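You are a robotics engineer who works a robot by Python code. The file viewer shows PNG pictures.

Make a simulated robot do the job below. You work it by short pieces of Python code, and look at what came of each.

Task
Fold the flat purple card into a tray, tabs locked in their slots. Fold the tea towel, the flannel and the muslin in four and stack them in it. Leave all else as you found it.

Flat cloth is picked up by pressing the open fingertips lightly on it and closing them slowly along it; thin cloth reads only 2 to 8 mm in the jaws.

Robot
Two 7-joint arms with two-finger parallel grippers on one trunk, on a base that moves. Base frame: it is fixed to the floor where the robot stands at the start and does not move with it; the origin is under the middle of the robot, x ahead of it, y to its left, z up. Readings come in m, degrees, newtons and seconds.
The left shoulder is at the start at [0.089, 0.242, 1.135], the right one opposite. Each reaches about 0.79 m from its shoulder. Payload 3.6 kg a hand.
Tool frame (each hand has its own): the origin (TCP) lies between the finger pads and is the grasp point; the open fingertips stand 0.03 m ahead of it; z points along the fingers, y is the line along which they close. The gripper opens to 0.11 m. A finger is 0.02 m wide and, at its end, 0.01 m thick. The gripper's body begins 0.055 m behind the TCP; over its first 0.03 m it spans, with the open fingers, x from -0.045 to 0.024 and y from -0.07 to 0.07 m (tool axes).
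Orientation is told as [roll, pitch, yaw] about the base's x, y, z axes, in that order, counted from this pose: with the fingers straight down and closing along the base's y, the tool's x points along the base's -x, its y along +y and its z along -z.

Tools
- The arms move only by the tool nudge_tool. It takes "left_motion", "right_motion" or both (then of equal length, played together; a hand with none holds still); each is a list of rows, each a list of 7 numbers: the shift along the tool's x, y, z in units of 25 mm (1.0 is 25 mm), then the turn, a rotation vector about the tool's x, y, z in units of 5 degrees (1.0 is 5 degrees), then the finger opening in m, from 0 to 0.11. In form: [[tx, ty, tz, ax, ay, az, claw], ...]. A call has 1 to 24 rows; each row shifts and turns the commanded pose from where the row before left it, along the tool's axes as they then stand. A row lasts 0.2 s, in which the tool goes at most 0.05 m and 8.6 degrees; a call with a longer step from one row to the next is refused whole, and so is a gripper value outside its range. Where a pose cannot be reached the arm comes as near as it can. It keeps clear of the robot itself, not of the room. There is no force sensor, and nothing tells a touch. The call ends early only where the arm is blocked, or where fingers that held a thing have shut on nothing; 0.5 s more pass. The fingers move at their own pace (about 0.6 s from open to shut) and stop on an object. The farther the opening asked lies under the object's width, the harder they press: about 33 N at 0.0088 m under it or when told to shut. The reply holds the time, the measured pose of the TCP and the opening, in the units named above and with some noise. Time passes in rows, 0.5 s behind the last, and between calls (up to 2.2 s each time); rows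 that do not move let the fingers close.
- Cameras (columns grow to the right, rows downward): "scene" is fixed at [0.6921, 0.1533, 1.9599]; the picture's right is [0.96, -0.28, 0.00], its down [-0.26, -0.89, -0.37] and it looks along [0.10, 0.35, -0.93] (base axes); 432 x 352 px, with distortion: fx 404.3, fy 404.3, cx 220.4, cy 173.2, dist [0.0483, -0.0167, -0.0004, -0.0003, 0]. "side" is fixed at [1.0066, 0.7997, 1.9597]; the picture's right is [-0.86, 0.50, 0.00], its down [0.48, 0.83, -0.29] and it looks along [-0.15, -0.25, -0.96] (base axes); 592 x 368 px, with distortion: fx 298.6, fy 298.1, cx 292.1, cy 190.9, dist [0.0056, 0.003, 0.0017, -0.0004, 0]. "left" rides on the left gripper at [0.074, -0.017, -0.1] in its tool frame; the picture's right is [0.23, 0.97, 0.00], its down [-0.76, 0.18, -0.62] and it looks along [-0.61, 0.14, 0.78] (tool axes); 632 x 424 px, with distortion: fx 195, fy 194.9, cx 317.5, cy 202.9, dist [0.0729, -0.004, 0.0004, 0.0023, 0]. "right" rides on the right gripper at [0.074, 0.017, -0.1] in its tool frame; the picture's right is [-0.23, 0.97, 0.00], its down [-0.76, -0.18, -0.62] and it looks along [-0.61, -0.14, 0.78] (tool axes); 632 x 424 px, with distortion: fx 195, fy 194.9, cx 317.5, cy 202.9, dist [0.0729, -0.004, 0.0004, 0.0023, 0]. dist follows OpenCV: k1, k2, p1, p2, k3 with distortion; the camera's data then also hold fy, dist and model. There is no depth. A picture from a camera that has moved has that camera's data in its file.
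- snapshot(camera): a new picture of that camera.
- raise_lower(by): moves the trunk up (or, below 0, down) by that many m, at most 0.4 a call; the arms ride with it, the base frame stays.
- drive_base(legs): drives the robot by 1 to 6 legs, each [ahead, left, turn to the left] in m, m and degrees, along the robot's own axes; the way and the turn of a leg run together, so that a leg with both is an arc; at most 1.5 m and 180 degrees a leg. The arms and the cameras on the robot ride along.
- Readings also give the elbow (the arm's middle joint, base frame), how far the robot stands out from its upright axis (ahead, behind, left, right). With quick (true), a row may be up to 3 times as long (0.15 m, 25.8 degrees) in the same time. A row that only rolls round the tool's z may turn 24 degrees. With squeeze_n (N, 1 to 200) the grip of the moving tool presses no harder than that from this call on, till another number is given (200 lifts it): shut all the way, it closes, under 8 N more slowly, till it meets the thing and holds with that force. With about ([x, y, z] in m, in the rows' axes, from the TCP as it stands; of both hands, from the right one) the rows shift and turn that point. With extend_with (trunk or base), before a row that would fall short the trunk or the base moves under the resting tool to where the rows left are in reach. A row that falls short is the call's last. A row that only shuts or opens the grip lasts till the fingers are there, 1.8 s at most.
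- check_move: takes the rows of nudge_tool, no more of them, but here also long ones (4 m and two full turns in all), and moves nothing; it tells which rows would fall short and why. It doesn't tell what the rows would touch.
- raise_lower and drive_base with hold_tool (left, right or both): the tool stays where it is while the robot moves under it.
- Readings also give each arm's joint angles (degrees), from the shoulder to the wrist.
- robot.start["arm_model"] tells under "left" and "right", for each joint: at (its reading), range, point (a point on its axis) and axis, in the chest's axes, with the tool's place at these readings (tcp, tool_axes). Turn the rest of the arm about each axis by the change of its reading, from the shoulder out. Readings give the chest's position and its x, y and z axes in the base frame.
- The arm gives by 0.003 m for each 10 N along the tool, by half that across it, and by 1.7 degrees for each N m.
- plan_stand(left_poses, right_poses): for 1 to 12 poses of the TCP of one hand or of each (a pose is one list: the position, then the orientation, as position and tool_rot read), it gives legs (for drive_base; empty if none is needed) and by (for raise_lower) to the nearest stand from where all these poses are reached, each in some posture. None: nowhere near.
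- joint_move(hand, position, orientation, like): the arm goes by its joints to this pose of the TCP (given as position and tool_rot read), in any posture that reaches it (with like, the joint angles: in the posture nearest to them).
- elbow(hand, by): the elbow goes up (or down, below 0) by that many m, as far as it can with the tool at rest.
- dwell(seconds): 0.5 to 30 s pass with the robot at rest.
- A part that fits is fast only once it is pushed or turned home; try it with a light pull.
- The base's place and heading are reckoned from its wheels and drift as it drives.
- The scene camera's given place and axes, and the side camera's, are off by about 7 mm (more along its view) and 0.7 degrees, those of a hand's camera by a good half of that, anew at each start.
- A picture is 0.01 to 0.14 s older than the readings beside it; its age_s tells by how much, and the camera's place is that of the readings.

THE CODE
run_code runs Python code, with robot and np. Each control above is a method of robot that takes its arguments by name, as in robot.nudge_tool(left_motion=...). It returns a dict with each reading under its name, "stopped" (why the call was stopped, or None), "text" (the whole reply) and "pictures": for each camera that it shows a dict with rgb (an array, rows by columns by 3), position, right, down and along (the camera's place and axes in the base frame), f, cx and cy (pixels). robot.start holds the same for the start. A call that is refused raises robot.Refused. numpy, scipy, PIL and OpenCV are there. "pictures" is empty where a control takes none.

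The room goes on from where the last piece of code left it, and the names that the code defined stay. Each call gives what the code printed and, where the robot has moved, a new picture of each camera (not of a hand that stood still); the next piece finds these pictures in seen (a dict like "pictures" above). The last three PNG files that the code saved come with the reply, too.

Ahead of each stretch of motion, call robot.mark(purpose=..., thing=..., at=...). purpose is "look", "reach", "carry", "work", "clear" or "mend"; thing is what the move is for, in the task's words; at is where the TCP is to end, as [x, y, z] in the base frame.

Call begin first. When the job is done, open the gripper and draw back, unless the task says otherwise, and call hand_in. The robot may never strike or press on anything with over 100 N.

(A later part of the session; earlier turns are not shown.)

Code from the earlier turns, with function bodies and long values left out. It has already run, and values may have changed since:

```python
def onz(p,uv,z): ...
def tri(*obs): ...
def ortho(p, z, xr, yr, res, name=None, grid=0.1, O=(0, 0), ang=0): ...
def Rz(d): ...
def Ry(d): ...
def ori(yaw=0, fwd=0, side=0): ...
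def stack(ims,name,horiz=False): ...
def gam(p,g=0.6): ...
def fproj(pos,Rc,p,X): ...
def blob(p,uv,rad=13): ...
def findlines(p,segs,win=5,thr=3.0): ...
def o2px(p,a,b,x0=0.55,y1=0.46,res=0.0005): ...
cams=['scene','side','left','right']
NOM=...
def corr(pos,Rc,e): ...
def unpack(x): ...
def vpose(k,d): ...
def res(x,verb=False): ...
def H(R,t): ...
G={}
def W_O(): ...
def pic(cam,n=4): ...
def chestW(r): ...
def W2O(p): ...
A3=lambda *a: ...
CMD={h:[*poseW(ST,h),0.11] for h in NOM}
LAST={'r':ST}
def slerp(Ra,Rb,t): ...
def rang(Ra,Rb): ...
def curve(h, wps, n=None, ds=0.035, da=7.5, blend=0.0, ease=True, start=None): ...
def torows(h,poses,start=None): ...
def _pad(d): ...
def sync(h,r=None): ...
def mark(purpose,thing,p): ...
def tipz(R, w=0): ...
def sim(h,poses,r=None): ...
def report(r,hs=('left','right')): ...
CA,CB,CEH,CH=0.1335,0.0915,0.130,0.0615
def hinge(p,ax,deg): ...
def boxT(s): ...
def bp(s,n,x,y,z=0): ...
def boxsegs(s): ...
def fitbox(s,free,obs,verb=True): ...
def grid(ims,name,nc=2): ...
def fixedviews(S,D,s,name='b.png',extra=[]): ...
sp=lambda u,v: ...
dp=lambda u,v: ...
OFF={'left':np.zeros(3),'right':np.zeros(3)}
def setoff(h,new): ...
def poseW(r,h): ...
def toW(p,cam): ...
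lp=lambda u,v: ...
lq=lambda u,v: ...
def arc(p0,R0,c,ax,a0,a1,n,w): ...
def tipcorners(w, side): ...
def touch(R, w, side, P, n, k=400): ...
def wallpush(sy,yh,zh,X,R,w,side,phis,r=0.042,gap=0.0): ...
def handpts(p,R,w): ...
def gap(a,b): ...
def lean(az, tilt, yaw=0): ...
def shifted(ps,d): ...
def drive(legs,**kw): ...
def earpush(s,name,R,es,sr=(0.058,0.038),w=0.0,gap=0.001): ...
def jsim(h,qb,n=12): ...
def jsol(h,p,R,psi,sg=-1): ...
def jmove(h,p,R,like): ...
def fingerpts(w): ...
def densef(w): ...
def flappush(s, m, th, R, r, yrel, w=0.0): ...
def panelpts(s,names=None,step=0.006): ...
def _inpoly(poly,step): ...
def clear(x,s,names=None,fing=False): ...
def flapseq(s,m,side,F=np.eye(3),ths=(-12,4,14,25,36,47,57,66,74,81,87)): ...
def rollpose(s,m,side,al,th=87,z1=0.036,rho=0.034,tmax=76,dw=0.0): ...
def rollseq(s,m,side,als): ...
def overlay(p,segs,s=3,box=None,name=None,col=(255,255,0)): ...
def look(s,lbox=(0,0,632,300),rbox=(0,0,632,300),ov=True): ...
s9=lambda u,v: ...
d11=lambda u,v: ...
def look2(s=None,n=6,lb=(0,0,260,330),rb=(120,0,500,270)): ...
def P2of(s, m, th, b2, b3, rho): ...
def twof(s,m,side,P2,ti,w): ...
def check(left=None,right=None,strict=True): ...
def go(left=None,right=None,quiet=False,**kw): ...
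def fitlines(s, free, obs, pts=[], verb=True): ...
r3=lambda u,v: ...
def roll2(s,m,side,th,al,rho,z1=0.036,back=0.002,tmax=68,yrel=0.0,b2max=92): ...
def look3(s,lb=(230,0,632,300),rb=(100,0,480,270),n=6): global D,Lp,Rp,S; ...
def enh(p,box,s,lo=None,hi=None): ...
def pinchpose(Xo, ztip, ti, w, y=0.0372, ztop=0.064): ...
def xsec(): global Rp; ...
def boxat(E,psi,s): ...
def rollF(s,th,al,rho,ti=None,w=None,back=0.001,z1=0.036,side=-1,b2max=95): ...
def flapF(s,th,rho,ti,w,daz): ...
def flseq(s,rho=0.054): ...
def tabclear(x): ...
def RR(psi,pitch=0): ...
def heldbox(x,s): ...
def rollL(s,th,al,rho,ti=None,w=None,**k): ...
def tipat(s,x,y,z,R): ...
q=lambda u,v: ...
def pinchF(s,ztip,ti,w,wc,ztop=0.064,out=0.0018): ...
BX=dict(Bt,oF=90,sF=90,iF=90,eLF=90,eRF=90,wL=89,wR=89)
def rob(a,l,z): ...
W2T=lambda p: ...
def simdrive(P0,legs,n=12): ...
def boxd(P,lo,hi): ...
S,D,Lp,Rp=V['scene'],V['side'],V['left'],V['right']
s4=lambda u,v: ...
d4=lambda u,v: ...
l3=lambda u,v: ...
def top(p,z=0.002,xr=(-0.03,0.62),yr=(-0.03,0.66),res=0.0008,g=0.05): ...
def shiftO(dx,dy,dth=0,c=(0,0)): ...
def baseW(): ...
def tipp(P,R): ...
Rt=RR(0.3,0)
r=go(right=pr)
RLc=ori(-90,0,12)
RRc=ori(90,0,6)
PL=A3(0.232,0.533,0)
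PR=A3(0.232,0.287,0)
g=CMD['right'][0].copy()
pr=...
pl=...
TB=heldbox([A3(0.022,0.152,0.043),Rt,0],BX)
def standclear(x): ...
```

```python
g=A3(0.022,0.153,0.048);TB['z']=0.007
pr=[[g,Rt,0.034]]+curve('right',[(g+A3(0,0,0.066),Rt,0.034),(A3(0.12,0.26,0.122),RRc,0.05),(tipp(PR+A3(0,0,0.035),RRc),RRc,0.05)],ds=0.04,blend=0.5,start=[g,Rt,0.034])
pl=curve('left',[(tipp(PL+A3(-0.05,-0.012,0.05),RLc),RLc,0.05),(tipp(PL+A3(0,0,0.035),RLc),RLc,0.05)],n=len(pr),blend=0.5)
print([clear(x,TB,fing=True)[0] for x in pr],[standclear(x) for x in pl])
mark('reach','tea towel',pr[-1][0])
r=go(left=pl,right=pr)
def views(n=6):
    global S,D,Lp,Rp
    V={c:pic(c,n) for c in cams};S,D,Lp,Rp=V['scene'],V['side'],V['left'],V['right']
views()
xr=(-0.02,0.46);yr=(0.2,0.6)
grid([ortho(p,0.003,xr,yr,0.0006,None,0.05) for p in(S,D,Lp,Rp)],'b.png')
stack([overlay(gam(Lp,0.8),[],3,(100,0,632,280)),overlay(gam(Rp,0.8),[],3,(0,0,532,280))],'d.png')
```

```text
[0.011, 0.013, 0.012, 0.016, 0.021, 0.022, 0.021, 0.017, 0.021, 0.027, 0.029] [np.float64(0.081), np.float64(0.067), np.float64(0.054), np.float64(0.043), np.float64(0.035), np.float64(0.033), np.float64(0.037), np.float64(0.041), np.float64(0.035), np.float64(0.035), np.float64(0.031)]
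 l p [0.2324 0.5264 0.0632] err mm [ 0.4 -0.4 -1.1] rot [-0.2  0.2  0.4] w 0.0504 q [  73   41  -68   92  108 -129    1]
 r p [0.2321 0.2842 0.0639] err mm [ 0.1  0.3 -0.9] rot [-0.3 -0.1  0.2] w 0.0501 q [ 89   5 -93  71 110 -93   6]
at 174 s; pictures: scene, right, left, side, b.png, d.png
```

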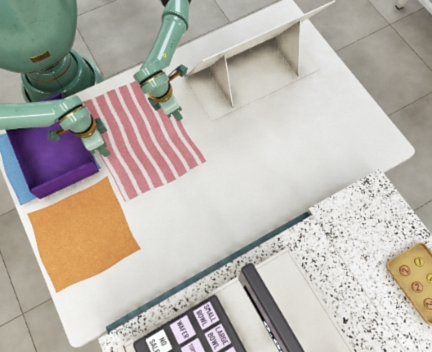

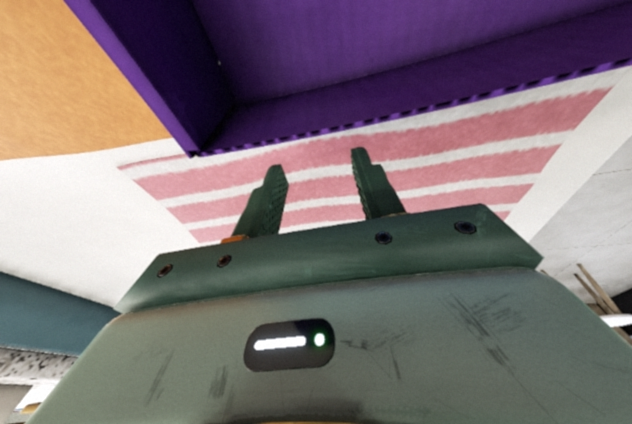

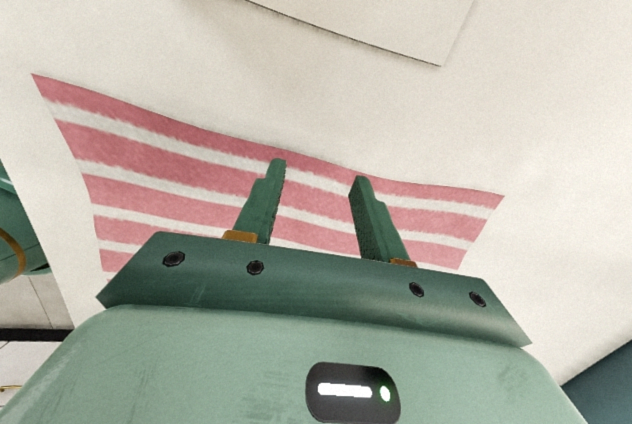

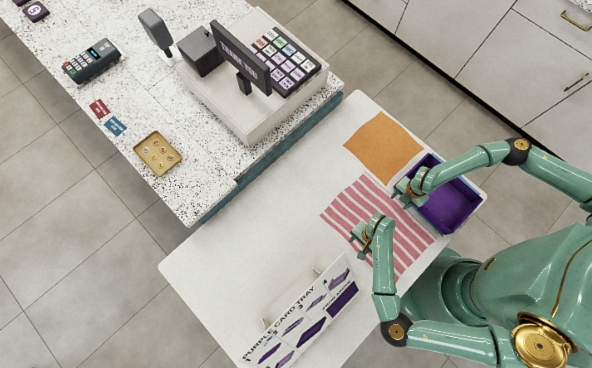

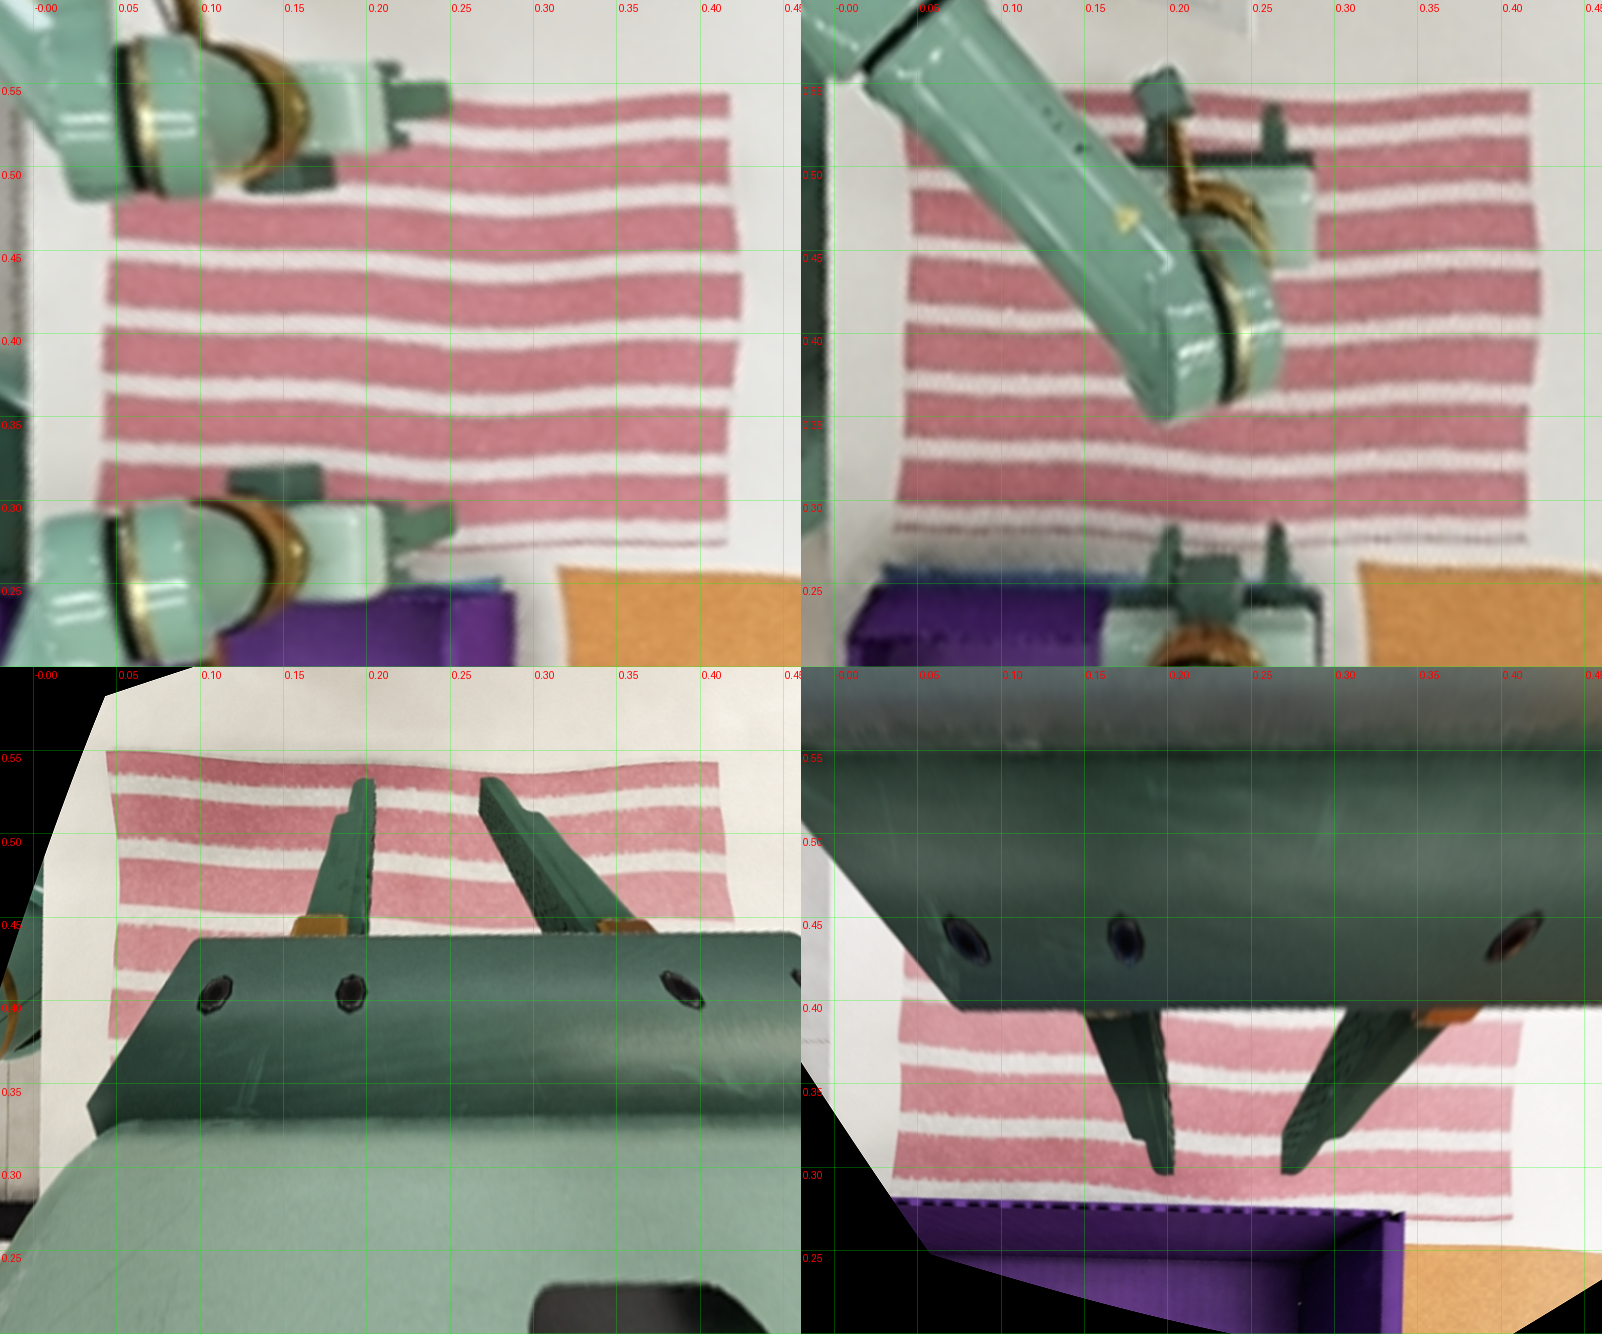

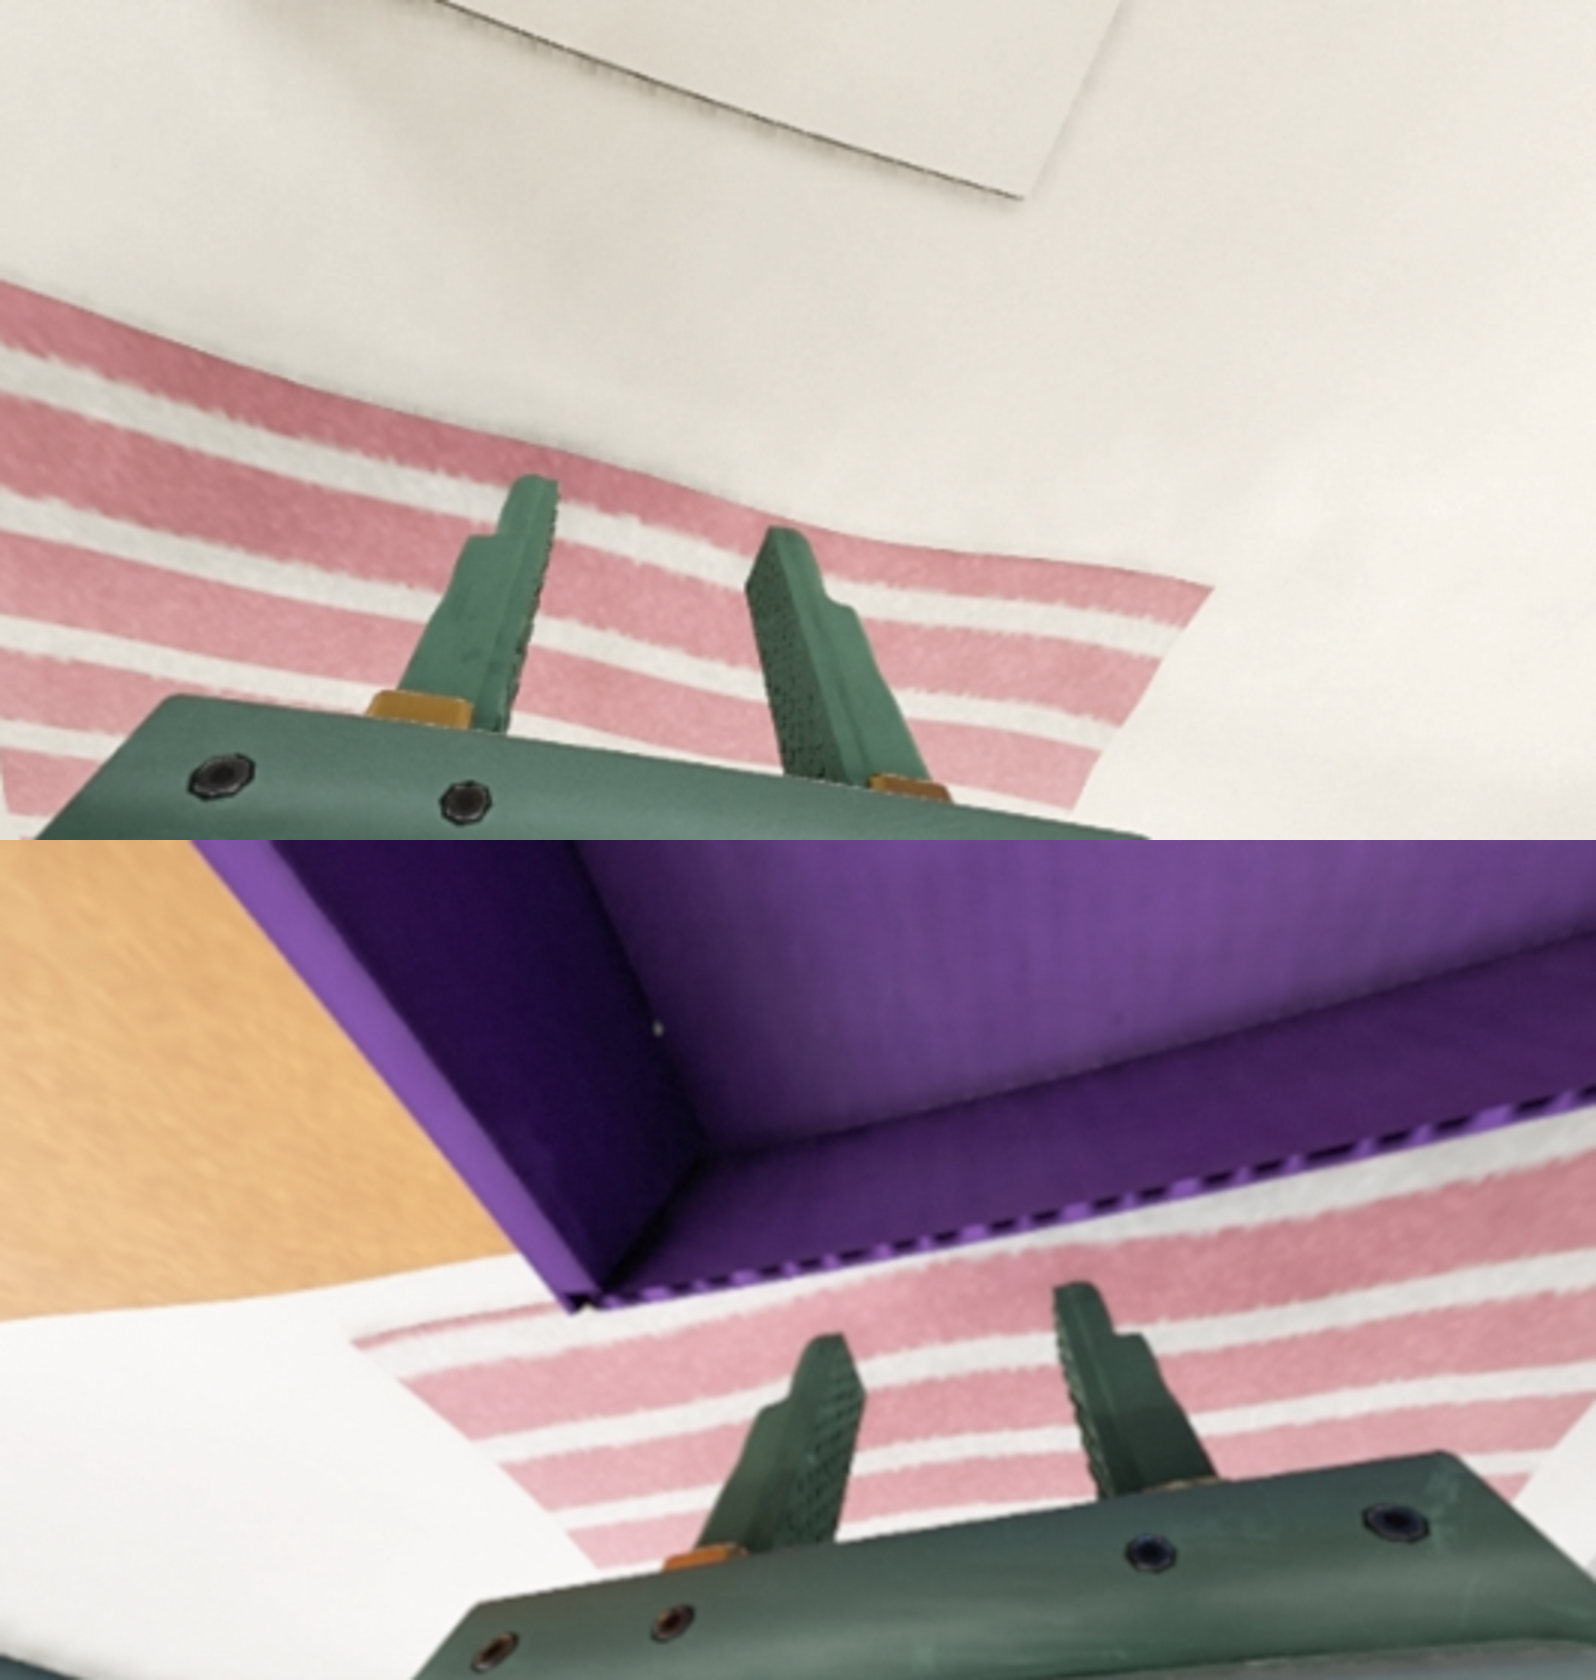

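```python
setoff('left',(-0.002,0,-0.002));setoff('right',(0.004,0.003,0.006))
def low(P,R,z):  # TCP such that the lowest fingertip corner is at height z
    p=tipp(P,R);p[2]=z-tipz(R);return p
pl=[[low(PL,RLc,z),RLc,0.05] for z in(0.016,0.005,0.0)];pr=[[low(PR,RRc,z),RRc,0.05] for z in(0.016,0.005,0.0)]
mark('reach','tea towel',pr[-1][0])
r=go(left=pl,right=pr)
def handviews(s=3,lb=(100,0,632,280),rb=(0,0,532,280),g=0.8):
    views();stack([overlay(gam(Lp,g),[],s,lb),overlay(gam(Rp,g),[],s,rb)],'d.png')
handviews()
```

```text
l p [0.2332 0.5264 0.0355] err mm [ 1.2 -0.3  4.2] rot [ 0.1 -0.4  0. ] w 0.0492 q [  68   39  -65   89  100 -125   -4]
 r p [0.2325 0.2844 0.0331] err mm [0.5 0.6 2.3] rot [-0.3 -0.1  0.3] w 0.0498 q [ 85   5 -94  70 106 -90   3]
at 175 s; pictures: scene, right, left, side, d.png
```

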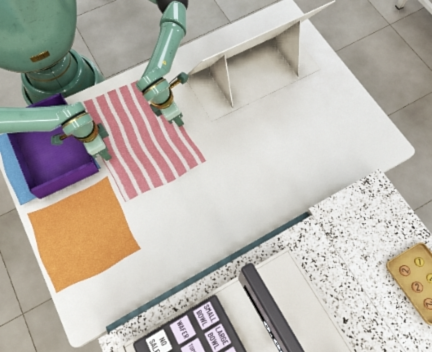

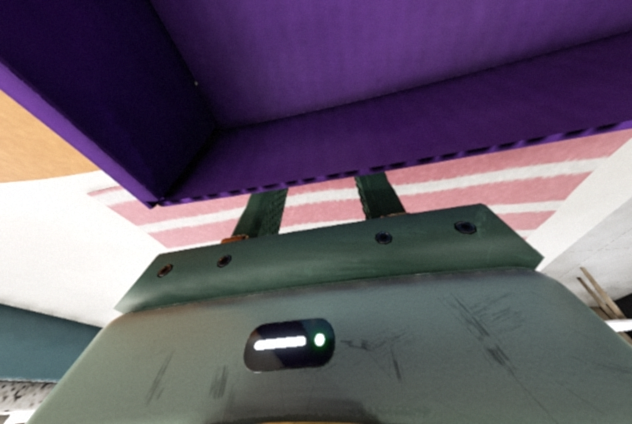

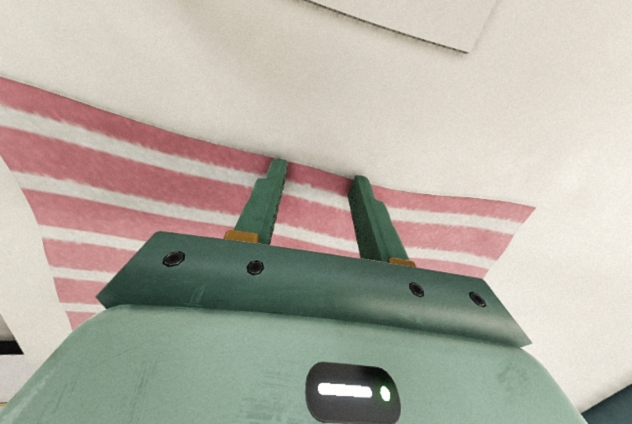

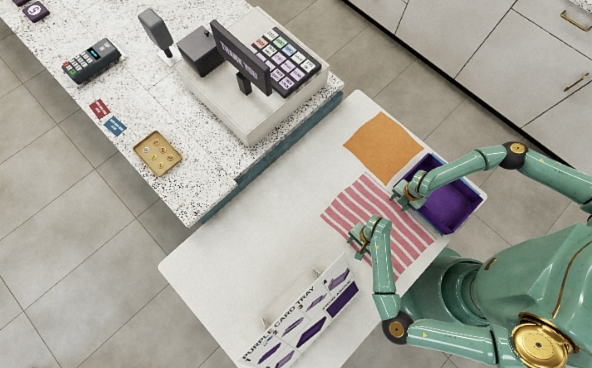

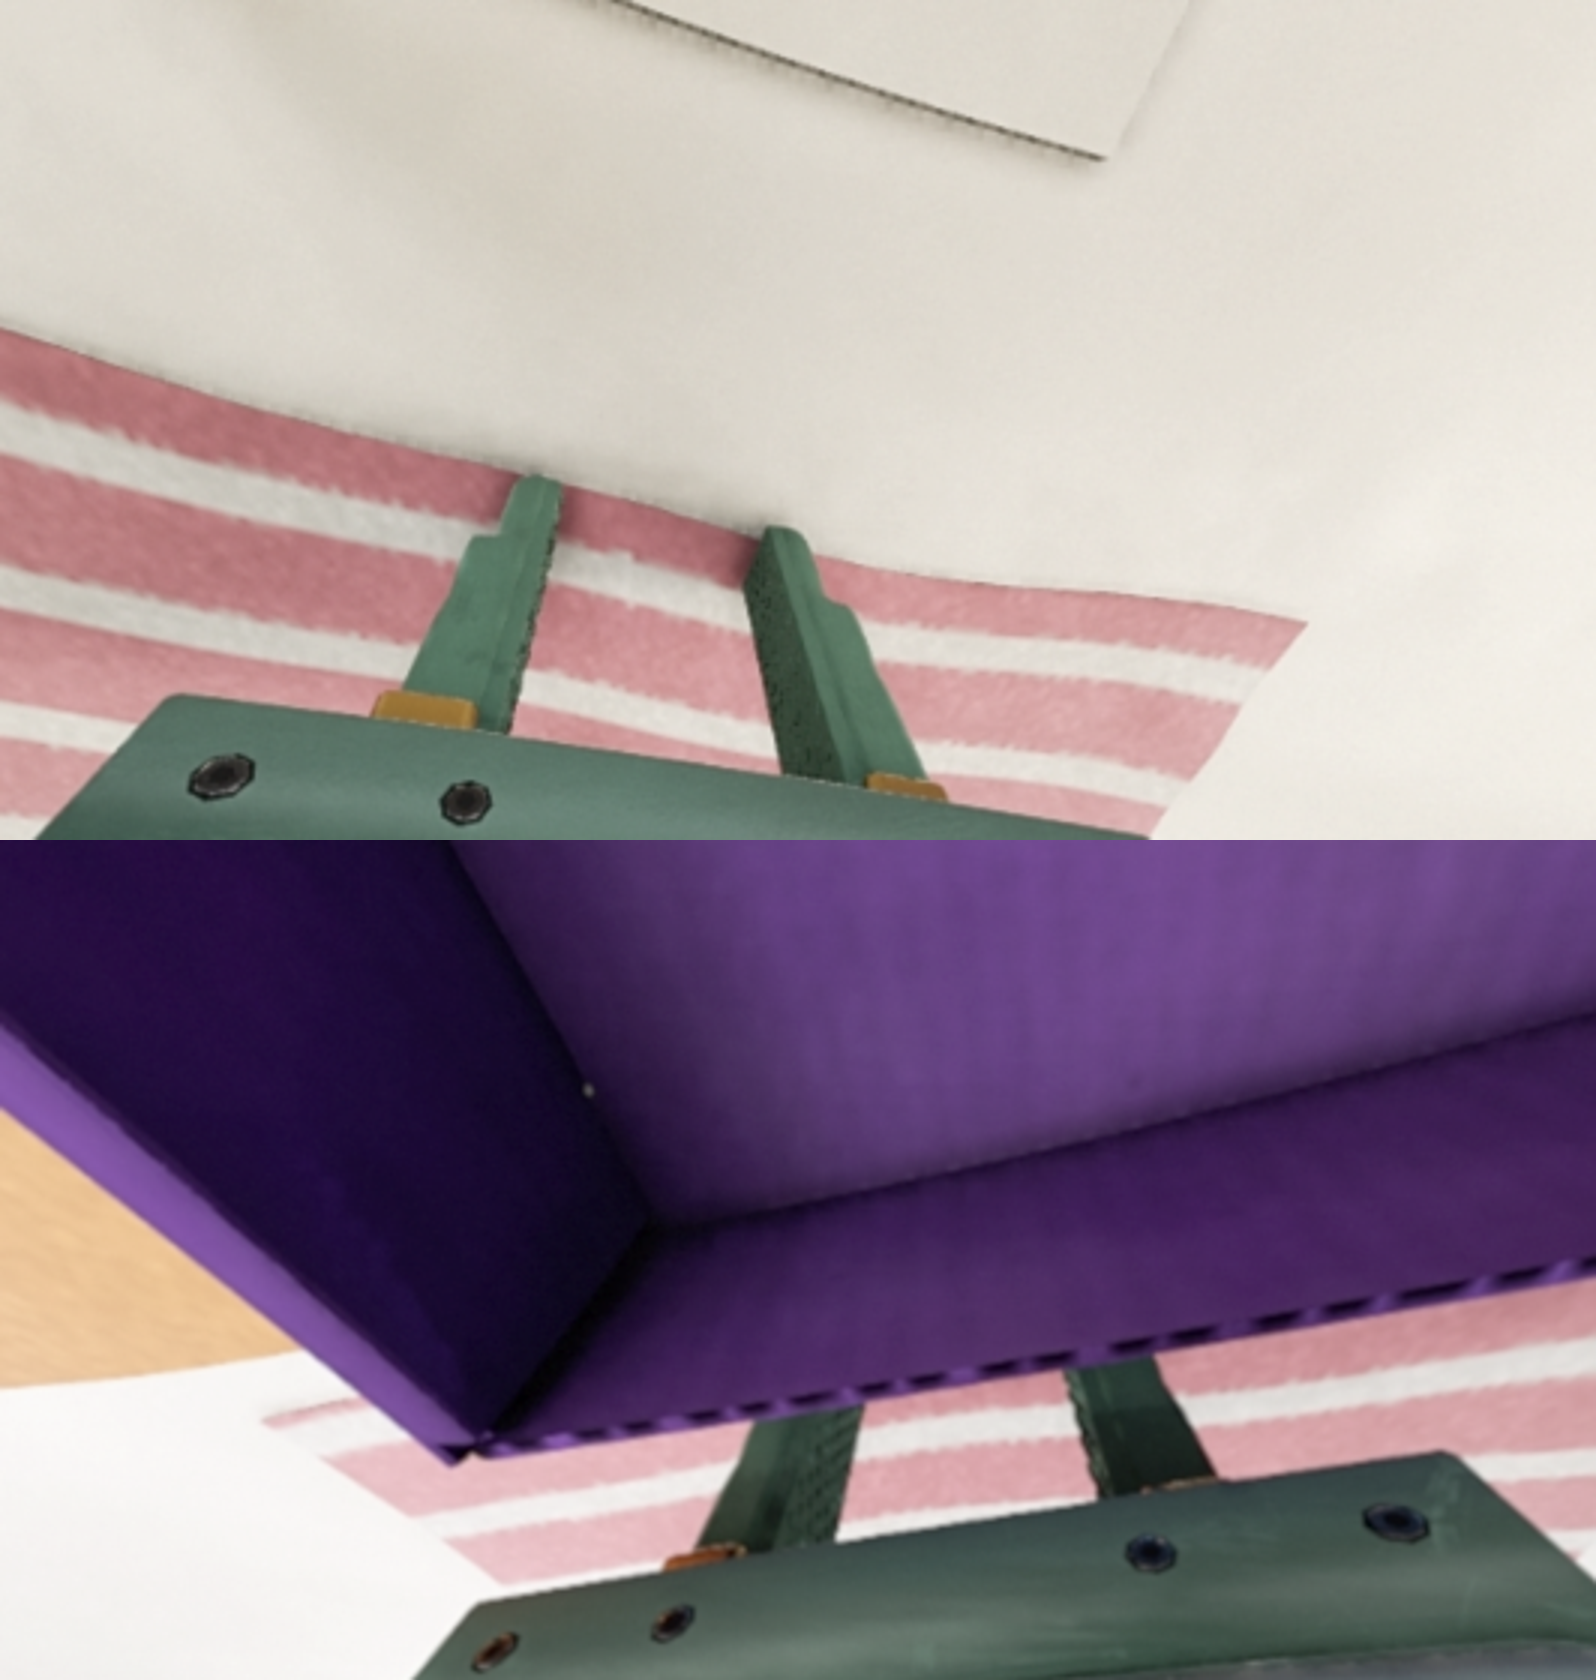

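```python
ws=[0.044,0.037,0.030,0.023,0.016,0.008,0.0,0.0]
pl=[[low(PL,RLc,0.0024),RLc,w] for w in ws];pr=[[low(PR,RRc,0.0005),RRc,w] for w in ws]
mark('reach','tea towel',pr[-1][0])
r=go(left=pl,right=pr,squeeze_n=30)
handviews()
```

```text
l p [0.233  0.5259 0.0355] err mm [ 1.  -0.8  1.8] rot [ 0.   0.  -0.1] w 0.0087 q [  68   39  -65   89  100 -125   -4]
 r p [0.2326 0.2848 0.033 ] err mm [0.6 0.9 1.7] rot [-0.3 -0.3 -0. ] w 0.0024 q [ 85   5 -94  70 106 -90   4]
at 183 s; pictures: scene, right, left, side, d.png
```

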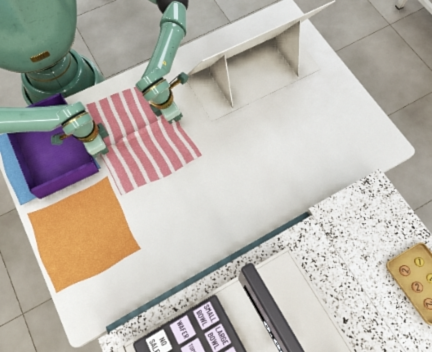

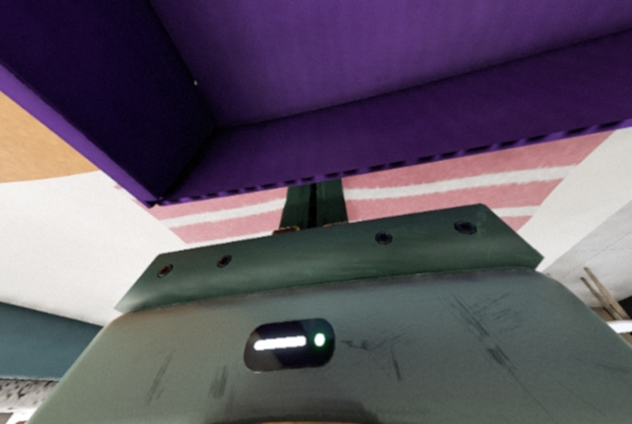

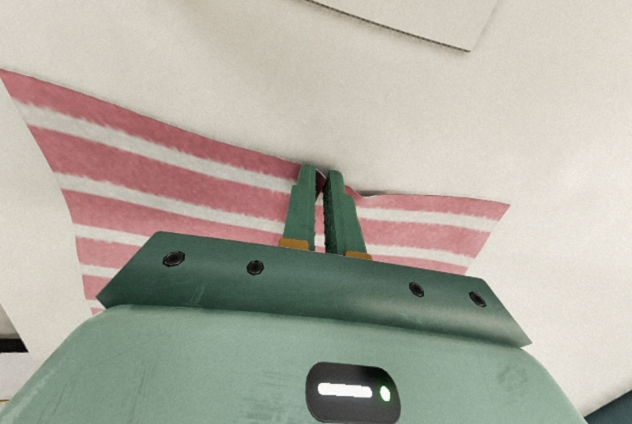

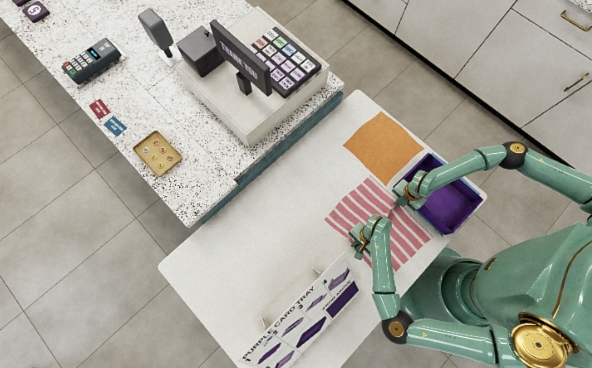

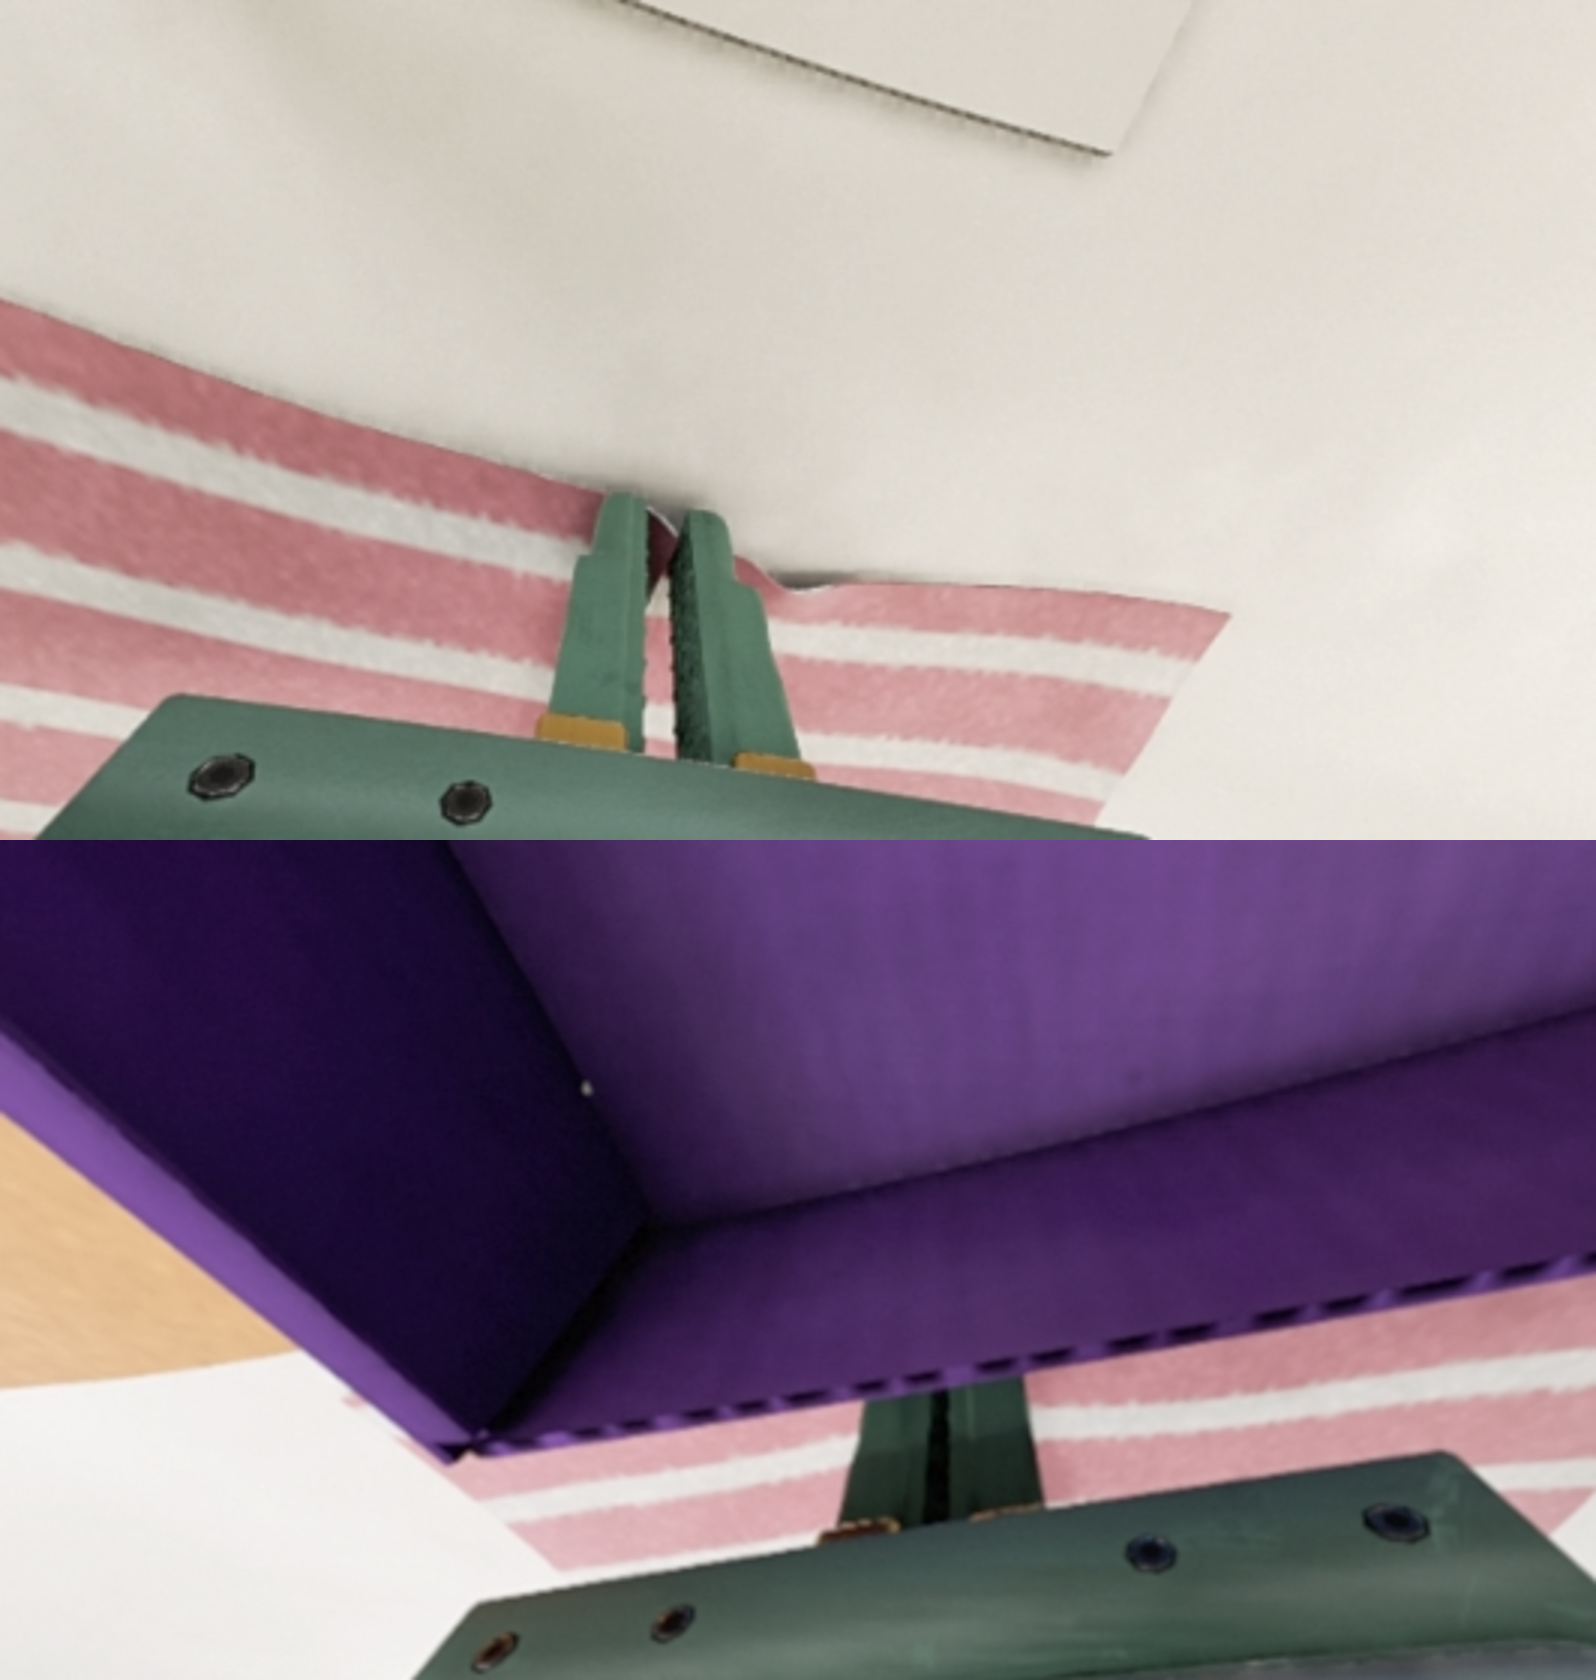

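```python
grid([ortho(p,0.003,xr,yr,0.0006,None,0.05) for p in(S,D)],'b.png')
overlay(gam(Lp,0.7),[],10,(270,140,400,220),'c.png')
```

```text
at 183 s; pictures: b.png, c.png
```

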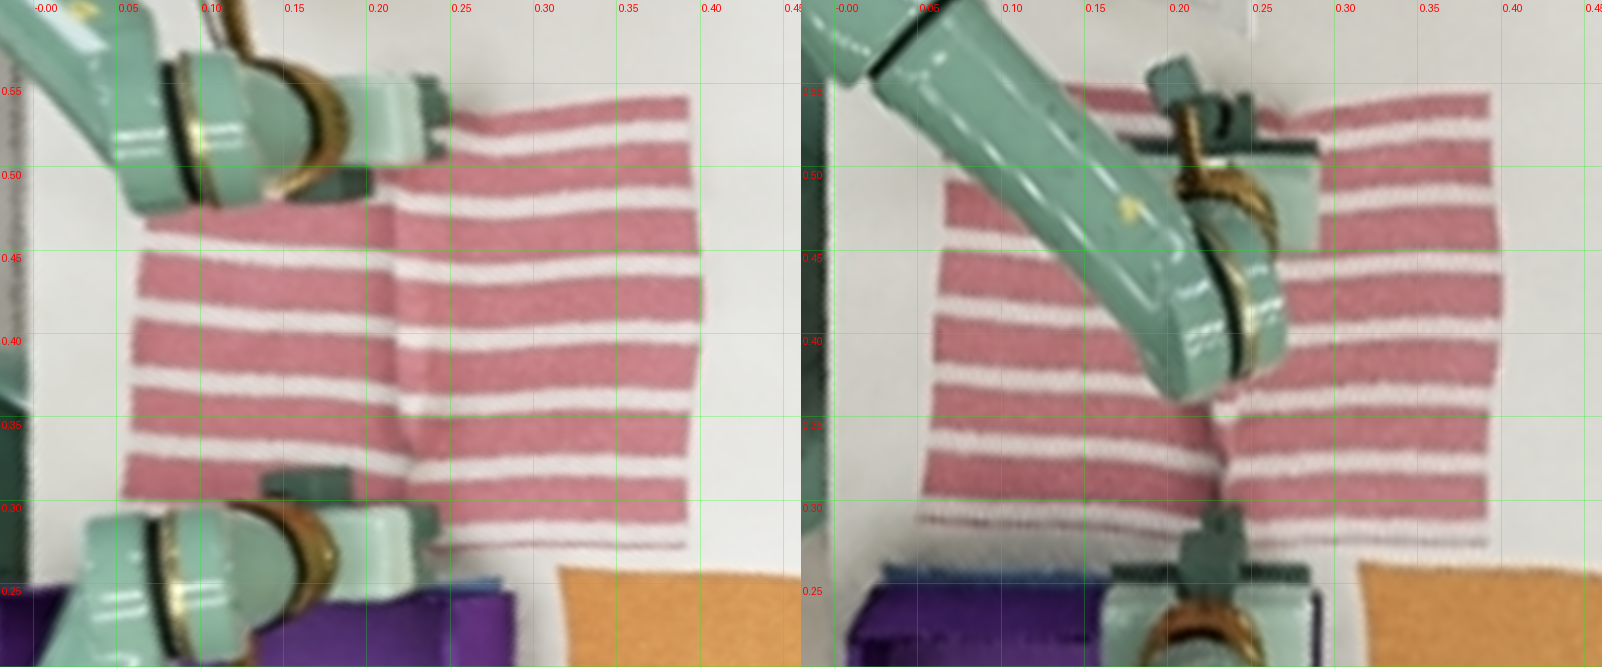

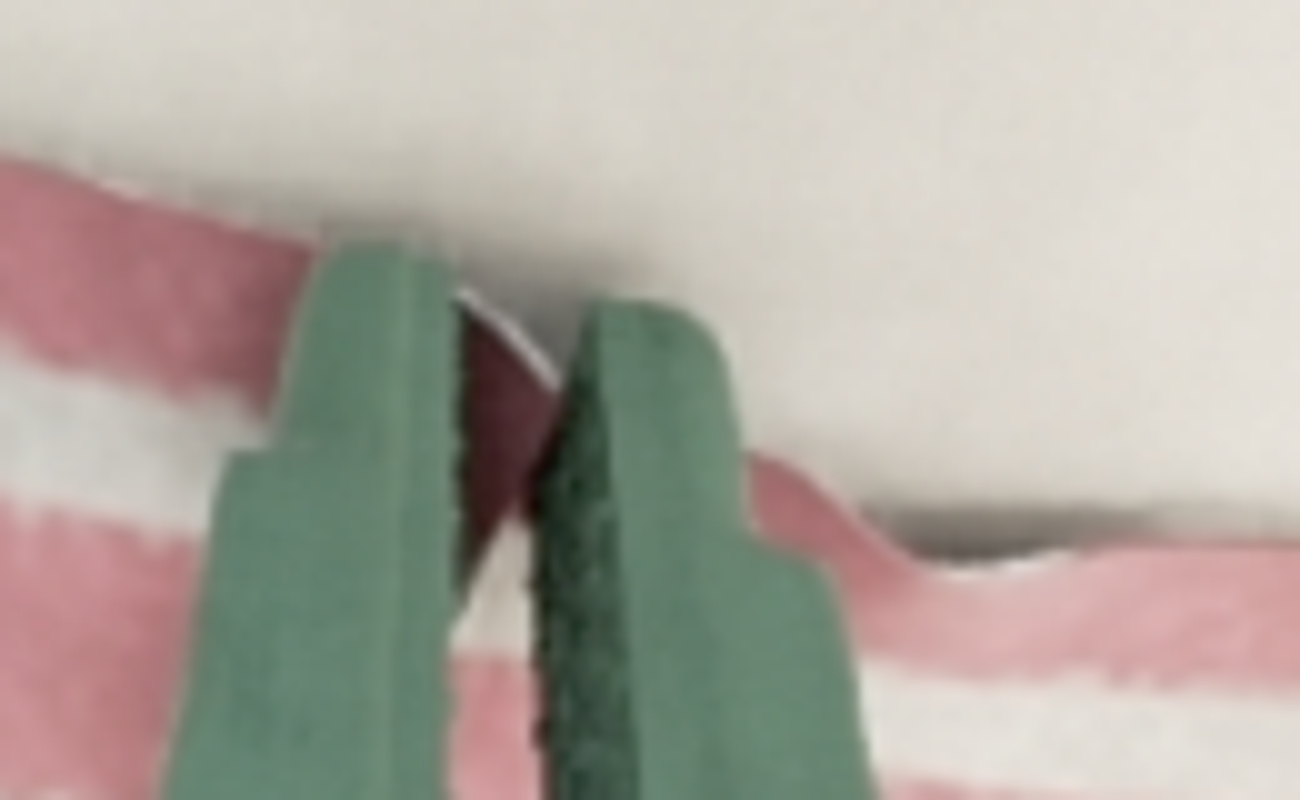

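```python
def tipof(x):return x[0]+x[1][:,2]*0.03
def duo(wps,n=None,ds=0.035,da=7.5,blend=0.6,base=None,ws=(0.0,0.0),ease=True):
    # wps: (midpoint of the two fingertips, rotation applied to the pair as it was when base was taken)
    tl,Rl,tr,Rr=base;m=(tl+tr)/2
    cur=[(tipof(CMD['left'])+tipof(CMD['right']))/2,CMD['left'][1]@Rl.T,0]
    path=curve('left',[(a,b,0) for a,b in wps],n=n,ds=ds,da=da,blend=blend,start=cur,ease=ease)
    L=[[tipp(p+Q@(tl-m),Q@Rl),Q@Rl,ws[0]] for p,Q,_ in path];R=[[tipp(p+Q@(tr-m),Q@Rr),Q@Rr,ws[1]] for p,Q,_ in path]
    return L,R
def takebase():return (tipof(CMD['left'])*A3(1,1,0),CMD['left'][1].copy(),tipof(CMD['right'])*A3(1,1,0),CMD['right'][1].copy())
HB2=takebase();m0=(HB2[0]+HB2[2])/2;print(m0)
pl,pr=duo([(A3(0.232,m0[1]-0.002,0.06),np.eye(3)),(A3(0.245,m0[1]-0.008,0.17),Ry(-6)),(A3(0.32,m0[1]-0.008,0.205),Ry(-15))],base=HB2,ds=0.03)
print(len(pl),[standclear(x) for x in pl]);check(left=pl,right=pr)
mark('work','tea towel: first fold',pr[-1][0])
r=go(left=pl,right=pr);print(poseW(r,'left')[0],(W_O()@np.r_[r['left_elbow'],1]).round(3))
handviews(2,(0,0,632,424),(0,0,632,424))
stack([overlay(gam(S,0.8),[],4,(0,0,240,240)),overlay(gam(D,0.8),[],4,(280,110,520,350))],'b.png',True)
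```

```text
[0.232 0.41  0.   ]
10 [np.float64(0.03), np.float64(0.034), np.float64(0.033), np.float64(0.034), np.float64(0.038), np.float64(0.041), np.float64(0.053), np.float64(0.056), np.float64(0.062), np.float64(0.062)]
check 10 every row is in reach
 l p [0.3136 0.5191 0.2325] err mm [ 1.2  0.3 -0.8] rot [-0.1  0.1  0.2] w 0.0024 q [  90   34  -62   83  110 -137    1]
 r p [0.3129 0.2767 0.2339] err mm [0.7 0.8 0.1] rot [-0.2  0.1  0.1] w 0.0024 q [ 105    5  -86   66  113 -101    4]
[0.3136 0.5191 0.2325] [0.051 0.646 0.318 1.   ]
at 188 s; pictures: scene, right, left, side, d.png, b.png
```

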